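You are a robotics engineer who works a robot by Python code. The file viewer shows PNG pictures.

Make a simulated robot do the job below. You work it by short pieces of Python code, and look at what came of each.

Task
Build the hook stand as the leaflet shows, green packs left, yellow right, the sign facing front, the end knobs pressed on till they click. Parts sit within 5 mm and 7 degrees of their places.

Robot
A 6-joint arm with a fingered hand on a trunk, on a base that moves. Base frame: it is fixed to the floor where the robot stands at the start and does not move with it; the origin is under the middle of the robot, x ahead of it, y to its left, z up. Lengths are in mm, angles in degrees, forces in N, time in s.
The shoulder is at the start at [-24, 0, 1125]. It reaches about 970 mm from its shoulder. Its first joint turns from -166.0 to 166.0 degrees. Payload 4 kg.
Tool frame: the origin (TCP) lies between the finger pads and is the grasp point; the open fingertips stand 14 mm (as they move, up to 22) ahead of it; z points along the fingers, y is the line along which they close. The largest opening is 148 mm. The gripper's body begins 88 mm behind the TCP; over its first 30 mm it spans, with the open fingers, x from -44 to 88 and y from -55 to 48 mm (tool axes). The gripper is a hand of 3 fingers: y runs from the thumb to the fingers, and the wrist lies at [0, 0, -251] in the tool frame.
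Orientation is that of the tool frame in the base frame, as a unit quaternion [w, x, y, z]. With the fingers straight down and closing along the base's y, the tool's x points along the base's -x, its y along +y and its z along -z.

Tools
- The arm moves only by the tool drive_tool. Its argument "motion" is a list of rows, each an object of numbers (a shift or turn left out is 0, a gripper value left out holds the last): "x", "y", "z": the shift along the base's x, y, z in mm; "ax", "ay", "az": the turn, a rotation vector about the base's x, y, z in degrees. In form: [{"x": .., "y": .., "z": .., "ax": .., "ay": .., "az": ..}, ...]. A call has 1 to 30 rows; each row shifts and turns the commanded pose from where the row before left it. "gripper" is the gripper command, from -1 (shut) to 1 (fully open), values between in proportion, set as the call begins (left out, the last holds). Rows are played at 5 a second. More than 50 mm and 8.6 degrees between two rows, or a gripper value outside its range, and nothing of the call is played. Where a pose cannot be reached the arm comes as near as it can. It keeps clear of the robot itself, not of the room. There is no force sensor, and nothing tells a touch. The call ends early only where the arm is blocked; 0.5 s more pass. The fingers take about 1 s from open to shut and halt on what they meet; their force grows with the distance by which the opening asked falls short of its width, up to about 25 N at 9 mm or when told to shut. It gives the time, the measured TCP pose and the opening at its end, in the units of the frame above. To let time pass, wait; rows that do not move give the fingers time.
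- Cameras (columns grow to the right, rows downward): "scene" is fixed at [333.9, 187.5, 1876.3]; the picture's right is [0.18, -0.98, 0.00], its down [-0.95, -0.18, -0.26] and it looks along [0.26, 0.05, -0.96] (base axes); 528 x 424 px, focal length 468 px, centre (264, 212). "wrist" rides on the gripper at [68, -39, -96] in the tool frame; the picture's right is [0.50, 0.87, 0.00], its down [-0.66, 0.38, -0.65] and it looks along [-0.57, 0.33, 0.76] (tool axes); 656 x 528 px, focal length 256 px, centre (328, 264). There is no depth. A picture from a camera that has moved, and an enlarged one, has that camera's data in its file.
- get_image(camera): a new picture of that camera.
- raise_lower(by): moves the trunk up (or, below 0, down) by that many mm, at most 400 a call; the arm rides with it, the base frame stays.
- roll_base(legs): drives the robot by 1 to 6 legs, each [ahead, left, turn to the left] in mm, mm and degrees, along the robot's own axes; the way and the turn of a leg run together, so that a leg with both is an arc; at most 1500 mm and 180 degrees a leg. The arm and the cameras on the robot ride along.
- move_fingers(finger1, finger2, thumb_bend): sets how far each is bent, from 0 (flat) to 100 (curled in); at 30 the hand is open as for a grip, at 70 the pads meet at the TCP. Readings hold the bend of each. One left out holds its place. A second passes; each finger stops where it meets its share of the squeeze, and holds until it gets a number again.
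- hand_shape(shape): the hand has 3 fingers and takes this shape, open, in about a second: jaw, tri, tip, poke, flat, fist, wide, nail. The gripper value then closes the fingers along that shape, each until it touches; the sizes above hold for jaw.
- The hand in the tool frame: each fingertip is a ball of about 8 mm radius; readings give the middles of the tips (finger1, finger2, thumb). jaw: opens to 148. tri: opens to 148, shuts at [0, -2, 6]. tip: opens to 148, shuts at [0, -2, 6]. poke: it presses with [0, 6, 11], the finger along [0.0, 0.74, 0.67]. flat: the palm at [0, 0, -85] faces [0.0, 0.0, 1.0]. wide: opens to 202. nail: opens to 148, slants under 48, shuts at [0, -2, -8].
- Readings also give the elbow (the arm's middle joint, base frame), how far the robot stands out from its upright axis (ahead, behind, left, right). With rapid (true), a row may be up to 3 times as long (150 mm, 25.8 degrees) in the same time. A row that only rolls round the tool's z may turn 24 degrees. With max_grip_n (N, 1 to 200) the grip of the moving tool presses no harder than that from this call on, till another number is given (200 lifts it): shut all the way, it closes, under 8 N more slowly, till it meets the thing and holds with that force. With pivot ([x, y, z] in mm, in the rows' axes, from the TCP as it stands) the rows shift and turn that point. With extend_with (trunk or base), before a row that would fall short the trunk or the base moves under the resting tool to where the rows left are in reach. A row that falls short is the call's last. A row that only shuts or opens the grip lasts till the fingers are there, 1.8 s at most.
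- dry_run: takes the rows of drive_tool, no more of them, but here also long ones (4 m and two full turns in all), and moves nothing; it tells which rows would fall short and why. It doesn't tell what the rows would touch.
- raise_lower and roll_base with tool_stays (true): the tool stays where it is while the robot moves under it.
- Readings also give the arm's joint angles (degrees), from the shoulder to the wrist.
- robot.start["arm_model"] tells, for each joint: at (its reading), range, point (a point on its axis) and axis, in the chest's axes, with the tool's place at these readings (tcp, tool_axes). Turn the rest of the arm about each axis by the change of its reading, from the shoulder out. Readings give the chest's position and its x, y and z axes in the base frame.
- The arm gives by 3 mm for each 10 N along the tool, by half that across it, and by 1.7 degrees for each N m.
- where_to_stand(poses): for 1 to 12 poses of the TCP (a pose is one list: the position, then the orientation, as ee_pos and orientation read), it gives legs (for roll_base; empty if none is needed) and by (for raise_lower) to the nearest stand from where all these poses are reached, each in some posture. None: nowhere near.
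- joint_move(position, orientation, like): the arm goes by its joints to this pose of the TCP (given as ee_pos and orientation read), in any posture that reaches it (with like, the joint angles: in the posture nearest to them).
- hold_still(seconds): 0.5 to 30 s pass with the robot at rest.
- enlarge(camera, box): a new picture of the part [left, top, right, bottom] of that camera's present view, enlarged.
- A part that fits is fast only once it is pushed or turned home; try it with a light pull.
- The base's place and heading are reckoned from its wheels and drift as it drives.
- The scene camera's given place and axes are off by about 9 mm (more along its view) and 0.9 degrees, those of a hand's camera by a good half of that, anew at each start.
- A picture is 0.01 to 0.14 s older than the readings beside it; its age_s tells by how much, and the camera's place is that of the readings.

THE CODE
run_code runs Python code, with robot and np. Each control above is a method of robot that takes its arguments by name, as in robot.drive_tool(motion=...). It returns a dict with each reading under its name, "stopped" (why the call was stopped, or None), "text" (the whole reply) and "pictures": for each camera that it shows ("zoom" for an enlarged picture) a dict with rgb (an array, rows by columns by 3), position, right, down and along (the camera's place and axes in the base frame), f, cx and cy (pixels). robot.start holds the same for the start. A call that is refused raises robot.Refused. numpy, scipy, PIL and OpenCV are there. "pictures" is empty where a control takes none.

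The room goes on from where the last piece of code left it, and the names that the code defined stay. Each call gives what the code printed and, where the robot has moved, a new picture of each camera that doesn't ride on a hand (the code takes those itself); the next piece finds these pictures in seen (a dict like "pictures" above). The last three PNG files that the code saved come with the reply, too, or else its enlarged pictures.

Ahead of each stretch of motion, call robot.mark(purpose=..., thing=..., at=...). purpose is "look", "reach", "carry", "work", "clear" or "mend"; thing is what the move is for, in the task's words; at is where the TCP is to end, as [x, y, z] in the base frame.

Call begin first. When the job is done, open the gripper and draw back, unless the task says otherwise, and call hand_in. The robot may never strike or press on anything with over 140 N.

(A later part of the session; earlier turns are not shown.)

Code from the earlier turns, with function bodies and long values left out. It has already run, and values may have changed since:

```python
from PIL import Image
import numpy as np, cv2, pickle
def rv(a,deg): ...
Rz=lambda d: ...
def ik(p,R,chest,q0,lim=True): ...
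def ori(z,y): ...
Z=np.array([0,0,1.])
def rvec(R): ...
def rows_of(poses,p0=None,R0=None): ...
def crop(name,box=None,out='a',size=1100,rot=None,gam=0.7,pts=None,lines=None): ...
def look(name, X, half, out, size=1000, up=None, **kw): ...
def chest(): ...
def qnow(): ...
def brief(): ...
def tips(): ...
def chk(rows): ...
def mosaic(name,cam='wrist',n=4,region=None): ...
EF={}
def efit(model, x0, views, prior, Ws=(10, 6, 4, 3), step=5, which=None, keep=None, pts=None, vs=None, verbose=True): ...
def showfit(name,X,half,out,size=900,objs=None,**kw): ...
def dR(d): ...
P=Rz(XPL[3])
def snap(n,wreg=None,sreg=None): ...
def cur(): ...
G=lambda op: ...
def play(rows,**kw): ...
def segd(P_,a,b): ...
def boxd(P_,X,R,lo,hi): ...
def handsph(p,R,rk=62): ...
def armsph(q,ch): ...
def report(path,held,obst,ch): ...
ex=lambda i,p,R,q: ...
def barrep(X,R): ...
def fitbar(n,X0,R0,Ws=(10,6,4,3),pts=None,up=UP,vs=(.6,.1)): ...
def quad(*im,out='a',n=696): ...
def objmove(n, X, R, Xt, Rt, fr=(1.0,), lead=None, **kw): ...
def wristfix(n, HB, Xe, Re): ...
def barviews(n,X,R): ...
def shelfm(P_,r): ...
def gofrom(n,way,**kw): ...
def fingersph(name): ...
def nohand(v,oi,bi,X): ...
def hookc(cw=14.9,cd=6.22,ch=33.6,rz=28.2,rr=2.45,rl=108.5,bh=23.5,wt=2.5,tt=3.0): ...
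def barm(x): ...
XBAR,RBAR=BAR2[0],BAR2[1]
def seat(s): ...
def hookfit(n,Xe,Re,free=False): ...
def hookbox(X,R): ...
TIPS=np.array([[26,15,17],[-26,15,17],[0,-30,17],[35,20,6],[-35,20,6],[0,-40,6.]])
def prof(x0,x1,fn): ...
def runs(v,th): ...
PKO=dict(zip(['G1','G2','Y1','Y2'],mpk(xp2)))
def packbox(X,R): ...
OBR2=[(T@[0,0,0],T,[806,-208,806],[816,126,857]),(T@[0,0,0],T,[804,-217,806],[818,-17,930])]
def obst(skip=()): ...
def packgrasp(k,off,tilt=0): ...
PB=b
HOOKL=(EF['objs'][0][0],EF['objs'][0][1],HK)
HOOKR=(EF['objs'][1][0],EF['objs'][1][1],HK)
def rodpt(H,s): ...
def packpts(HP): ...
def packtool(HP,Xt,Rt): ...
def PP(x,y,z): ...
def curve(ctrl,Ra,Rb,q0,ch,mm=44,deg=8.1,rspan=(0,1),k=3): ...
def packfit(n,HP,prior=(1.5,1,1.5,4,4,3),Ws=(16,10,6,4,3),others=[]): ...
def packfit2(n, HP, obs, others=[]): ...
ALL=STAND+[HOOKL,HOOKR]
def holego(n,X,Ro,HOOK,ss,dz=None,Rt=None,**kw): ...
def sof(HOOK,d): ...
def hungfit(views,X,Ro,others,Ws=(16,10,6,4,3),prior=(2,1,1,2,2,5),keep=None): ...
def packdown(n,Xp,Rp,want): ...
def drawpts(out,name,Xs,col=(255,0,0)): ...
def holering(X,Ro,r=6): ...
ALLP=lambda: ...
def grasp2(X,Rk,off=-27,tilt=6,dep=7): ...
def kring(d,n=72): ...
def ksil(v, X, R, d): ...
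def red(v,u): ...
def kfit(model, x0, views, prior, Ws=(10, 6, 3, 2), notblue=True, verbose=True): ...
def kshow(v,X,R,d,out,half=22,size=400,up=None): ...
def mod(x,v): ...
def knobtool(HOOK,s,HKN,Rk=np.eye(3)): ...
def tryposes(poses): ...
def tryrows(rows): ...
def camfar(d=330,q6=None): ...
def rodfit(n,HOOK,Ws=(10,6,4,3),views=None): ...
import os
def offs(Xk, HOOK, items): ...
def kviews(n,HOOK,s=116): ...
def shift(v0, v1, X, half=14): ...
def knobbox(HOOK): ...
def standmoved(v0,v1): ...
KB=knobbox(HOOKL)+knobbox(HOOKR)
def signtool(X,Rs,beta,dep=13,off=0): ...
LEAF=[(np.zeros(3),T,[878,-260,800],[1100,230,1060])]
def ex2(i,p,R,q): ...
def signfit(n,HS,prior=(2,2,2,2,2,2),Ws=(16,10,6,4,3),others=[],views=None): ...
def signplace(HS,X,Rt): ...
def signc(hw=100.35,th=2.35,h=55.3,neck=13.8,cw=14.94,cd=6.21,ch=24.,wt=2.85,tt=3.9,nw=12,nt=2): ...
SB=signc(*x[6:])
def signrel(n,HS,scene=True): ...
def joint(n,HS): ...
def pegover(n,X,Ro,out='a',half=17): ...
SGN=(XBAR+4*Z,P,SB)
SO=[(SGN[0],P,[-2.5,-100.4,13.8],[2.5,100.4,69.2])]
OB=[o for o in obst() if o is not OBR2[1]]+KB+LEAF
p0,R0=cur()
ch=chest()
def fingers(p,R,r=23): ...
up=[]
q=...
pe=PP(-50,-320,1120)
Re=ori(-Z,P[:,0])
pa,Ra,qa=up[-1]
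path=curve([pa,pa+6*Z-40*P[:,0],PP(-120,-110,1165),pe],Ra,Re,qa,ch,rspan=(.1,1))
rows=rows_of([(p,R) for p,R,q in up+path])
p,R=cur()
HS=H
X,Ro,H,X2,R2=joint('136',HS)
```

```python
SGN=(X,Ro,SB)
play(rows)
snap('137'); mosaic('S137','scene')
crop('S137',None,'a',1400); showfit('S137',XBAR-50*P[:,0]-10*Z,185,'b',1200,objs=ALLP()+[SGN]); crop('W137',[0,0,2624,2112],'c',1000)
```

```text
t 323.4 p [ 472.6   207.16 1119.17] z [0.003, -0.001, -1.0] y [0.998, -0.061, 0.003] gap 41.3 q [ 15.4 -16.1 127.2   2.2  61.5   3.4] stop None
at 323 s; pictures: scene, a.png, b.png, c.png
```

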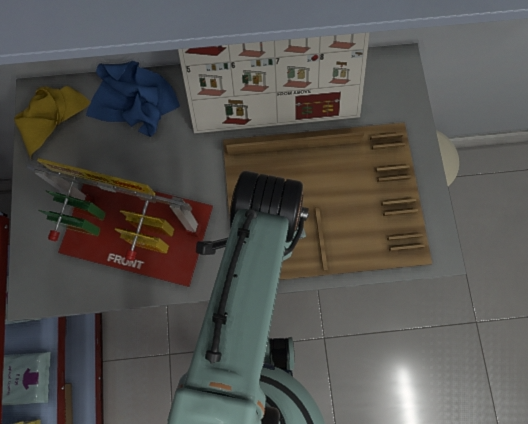

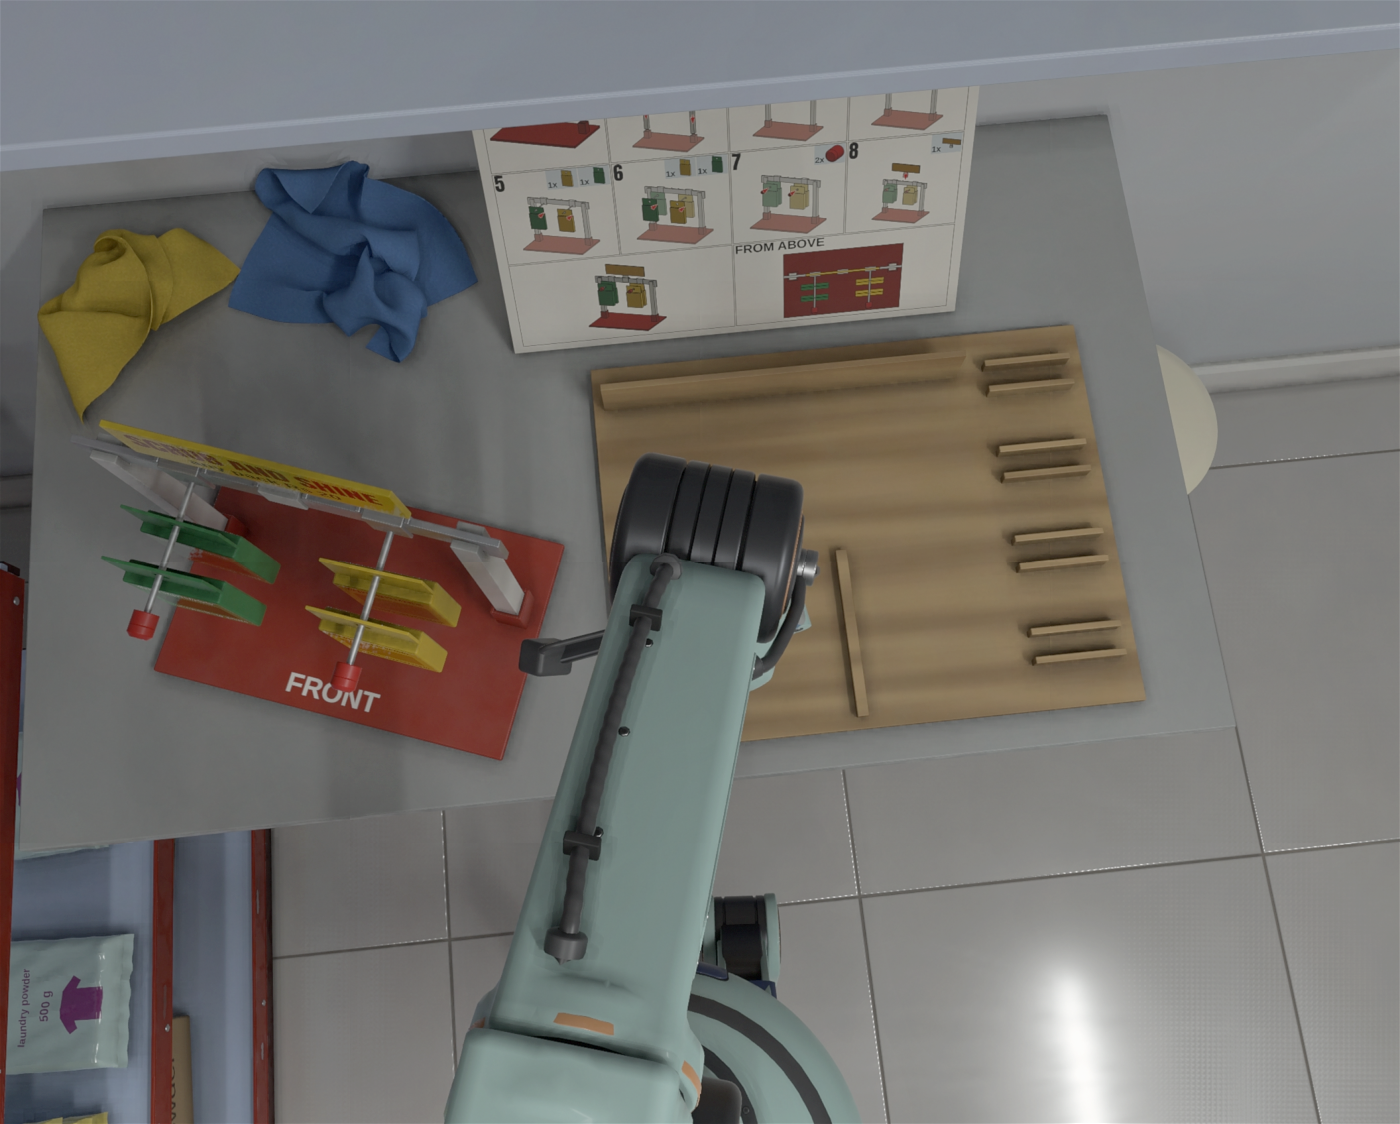

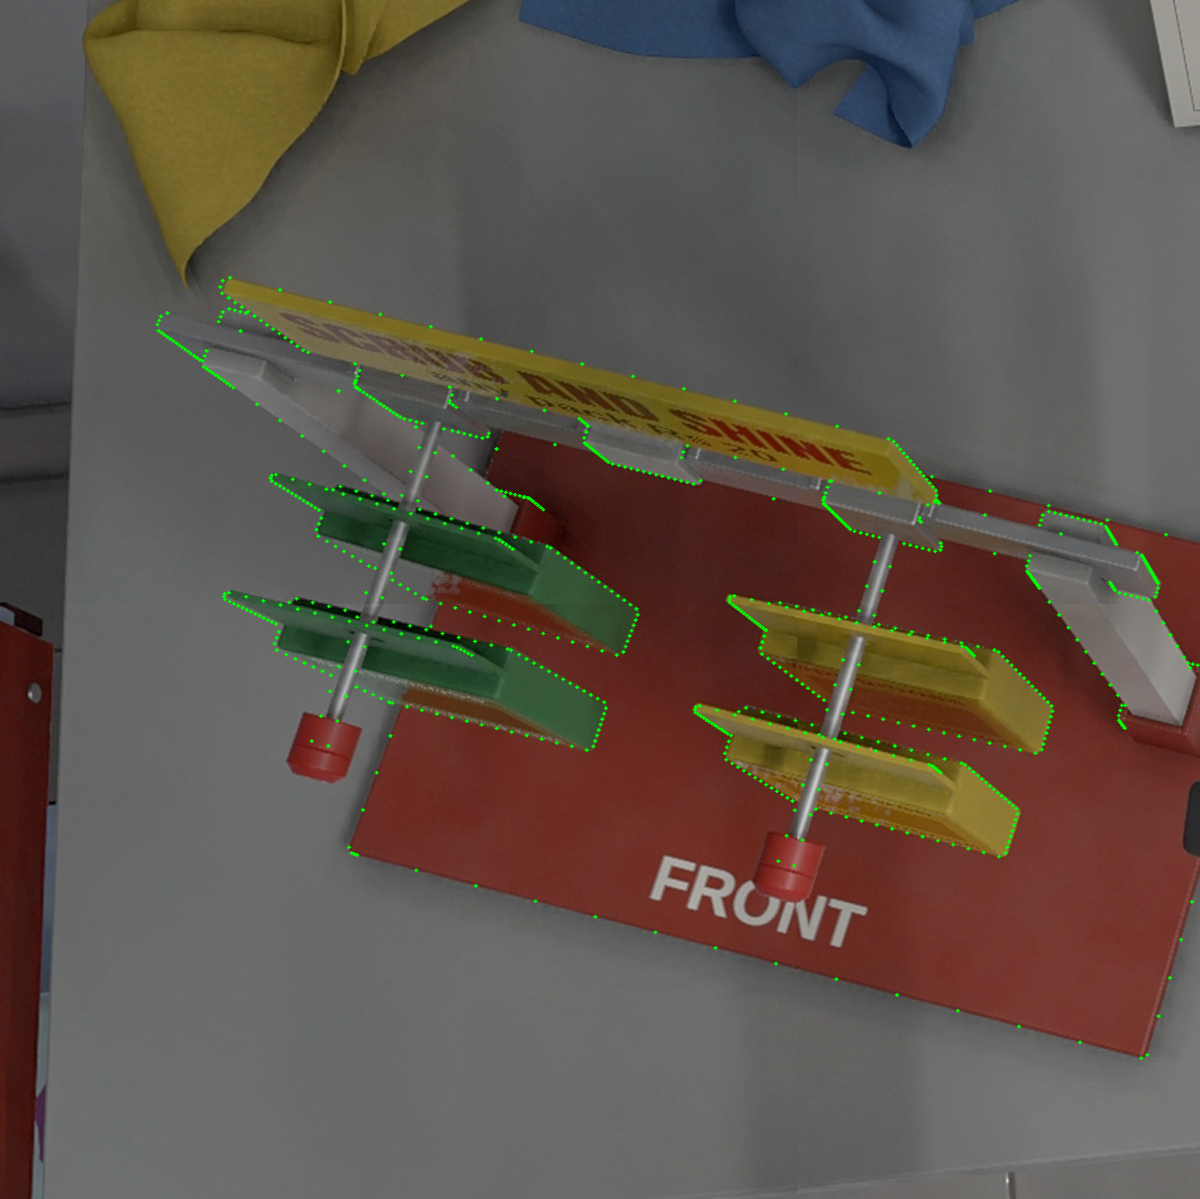

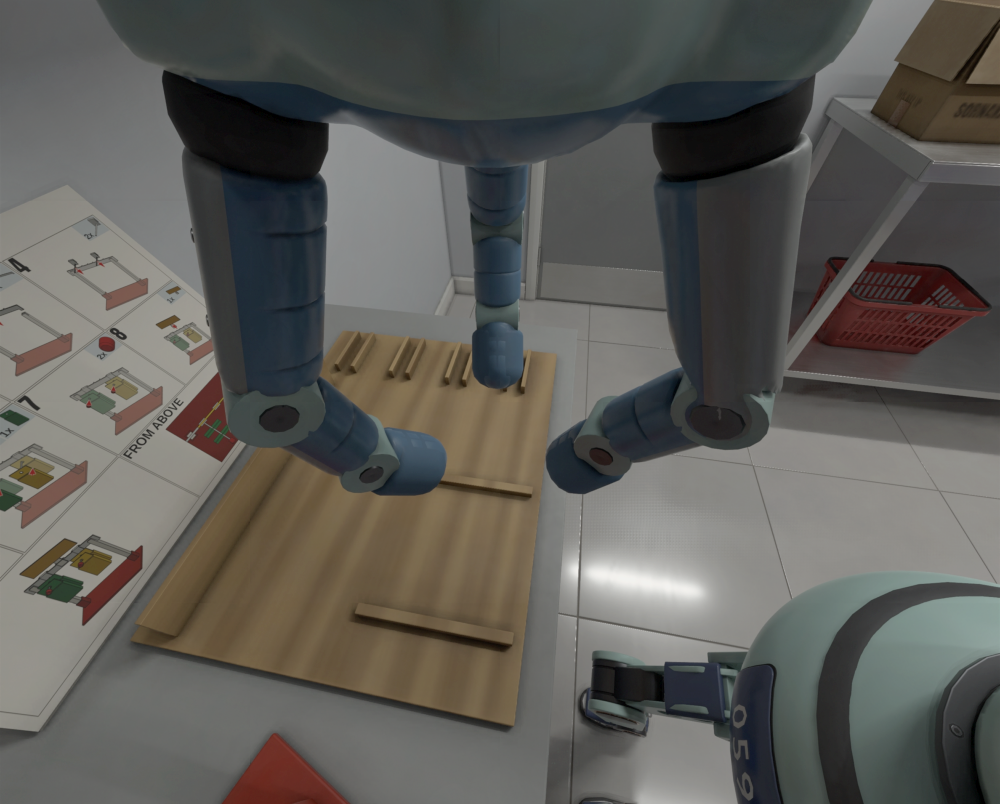

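```python
ob=ALL+[SGN]; keys=['G1','G2','Y1','Y2']
x=efit(lambda x:[(PKO[k][0]+P@[x[3*i],x[3*i+1],0],Rz(x[3*i+2])@PKO[k][1],PB) for i,k in enumerate(keys)]+ob,np.zeros(12),['S137'],[2,2,3]*4,Ws=(8,5,3),step=1.5,which=range(4),verbose=False)
for k,o in zip(keys,EF['objs'][:4]): print(k,'hole',P.T@(o[0]+o[1]@[0,0,-17]-XBAR),'turn',P.T@rvec(o[1]@P.T))
x=efit(lambda x:[(SGN[0]+P@[x[0],x[1],0],dR(x[2:])@SGN[1],SB)]+ALLP(),np.zeros(5),['S137'],[1,1,.5,1,1],Ws=(8,5,3),step=1.5,which=[0],verbose=False)
o=EF['objs'][0]; print('sign',P.T@(o[0]-XBAR),P.T@rvec(o[1]@P.T))
print('since knobs were seated:',shift('S126','S137',rodpt(HOOKL,118)),shift('S126','S137',rodpt(HOOKR,108)),shift('S126','S137',PP(-130,-160,807.8)))
crop('S137',[1160,350,1380,490],'a',1320)
ims=[look('S137',rodpt(H_,108),30,'t',500,up=P[:,0],gam=.8) for H_ in(HOOKL,HOOKR)]; os.remove('t.png')
Image.fromarray(np.hstack([cv2.resize(i,(500,500)) for i in ims])).save('b.png')
```

```text
G1 hole [-38.13  75.13 -28.12] turn [ 0.04 -1.03 -2.23]
G2 hole [-75.21  75.83 -29.12] turn [-0.68 -1.46  0.24]
Y1 hole [-38.13 -75.33 -28.99] turn [-0.84 -0.95  1.57]
Y2 hole [-74.53 -76.85 -30.07] turn [ 0.31 -0.95 -0.3 ]
sign [-0.19  0.06  5.09] [-0.18 -1.73 -0.07]
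since knobs were seated: (array([0.13, 0.05]), 0.97) (array([0.13, 0.04]), 0.99) (array([-0., -0.]), 1.0)
at 323 s; pictures: a.png, b.png
```

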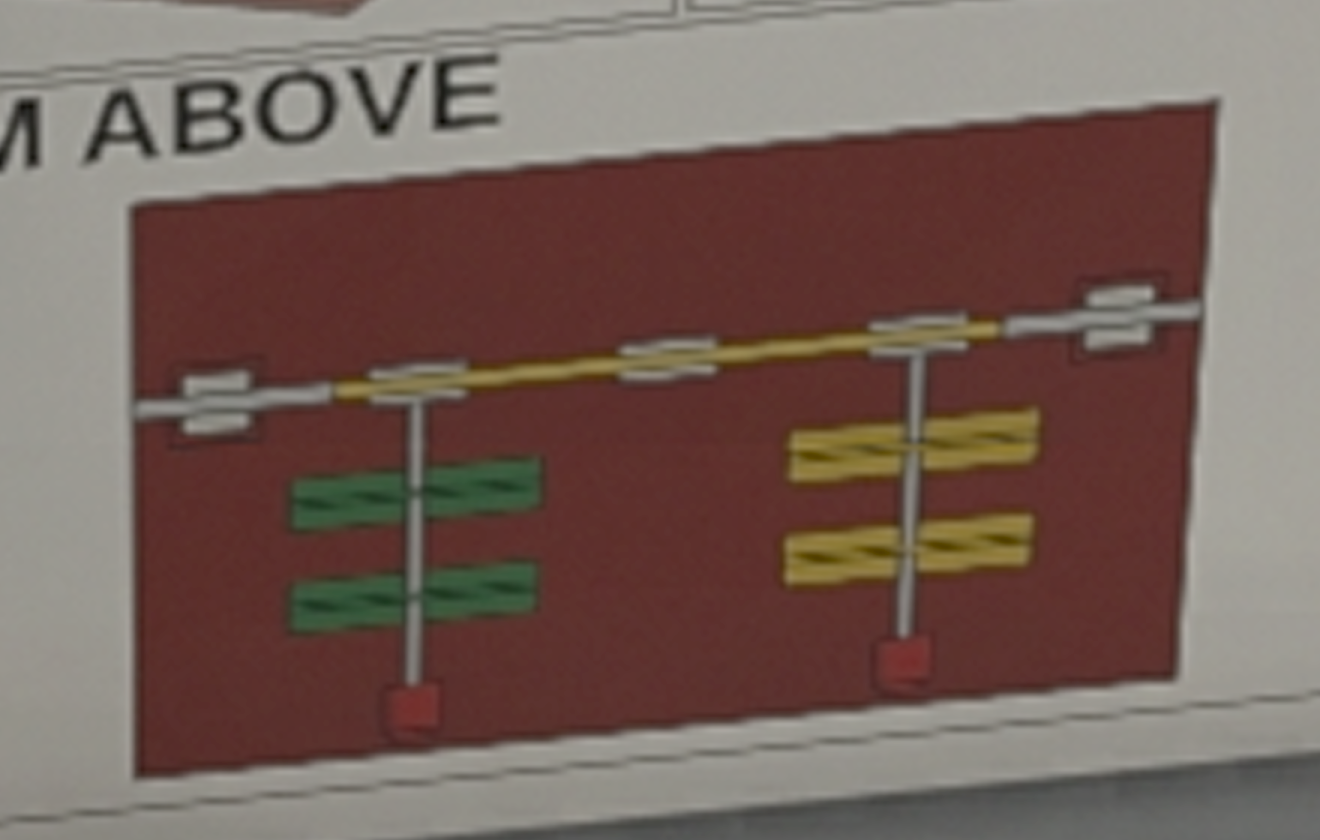

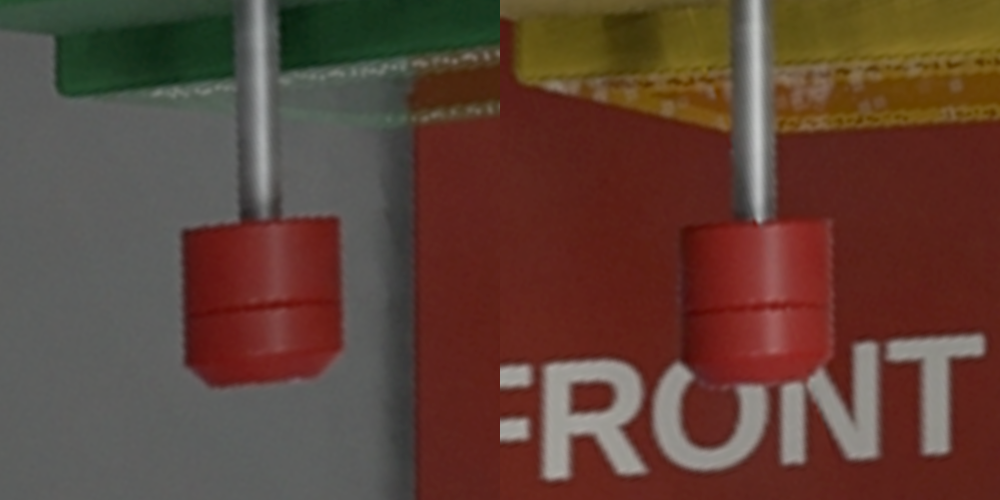

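```python
from PIL import Image
r = robot.get_image(camera="scene")
p = r["pictures"]["scene"]
Image.fromarray(np.asarray(p["rgb"]).astype(np.uint8)).resize((1056,848), Image.LANCZOS).save("final_scene.png")
print(r["text"][:1200])
```

```text
taken
at 323 s; pictures: final_scene.png
```

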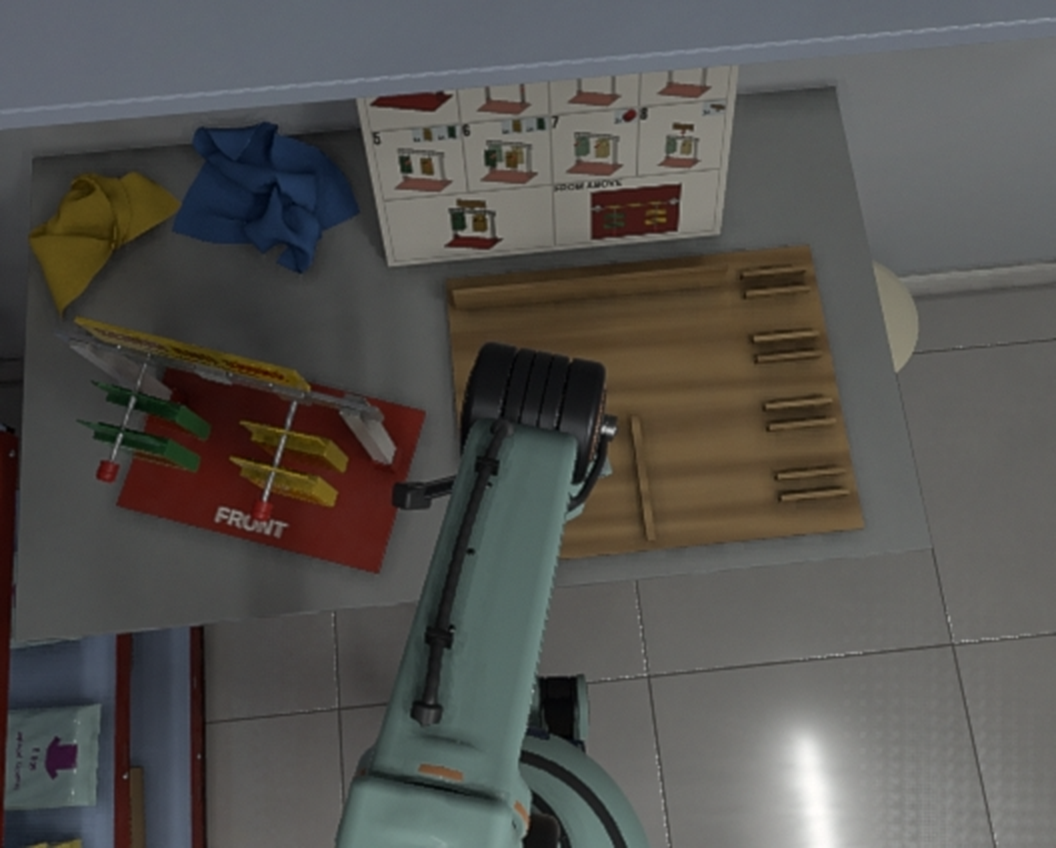

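Request:
hand_in()

```text
Handed in.
```

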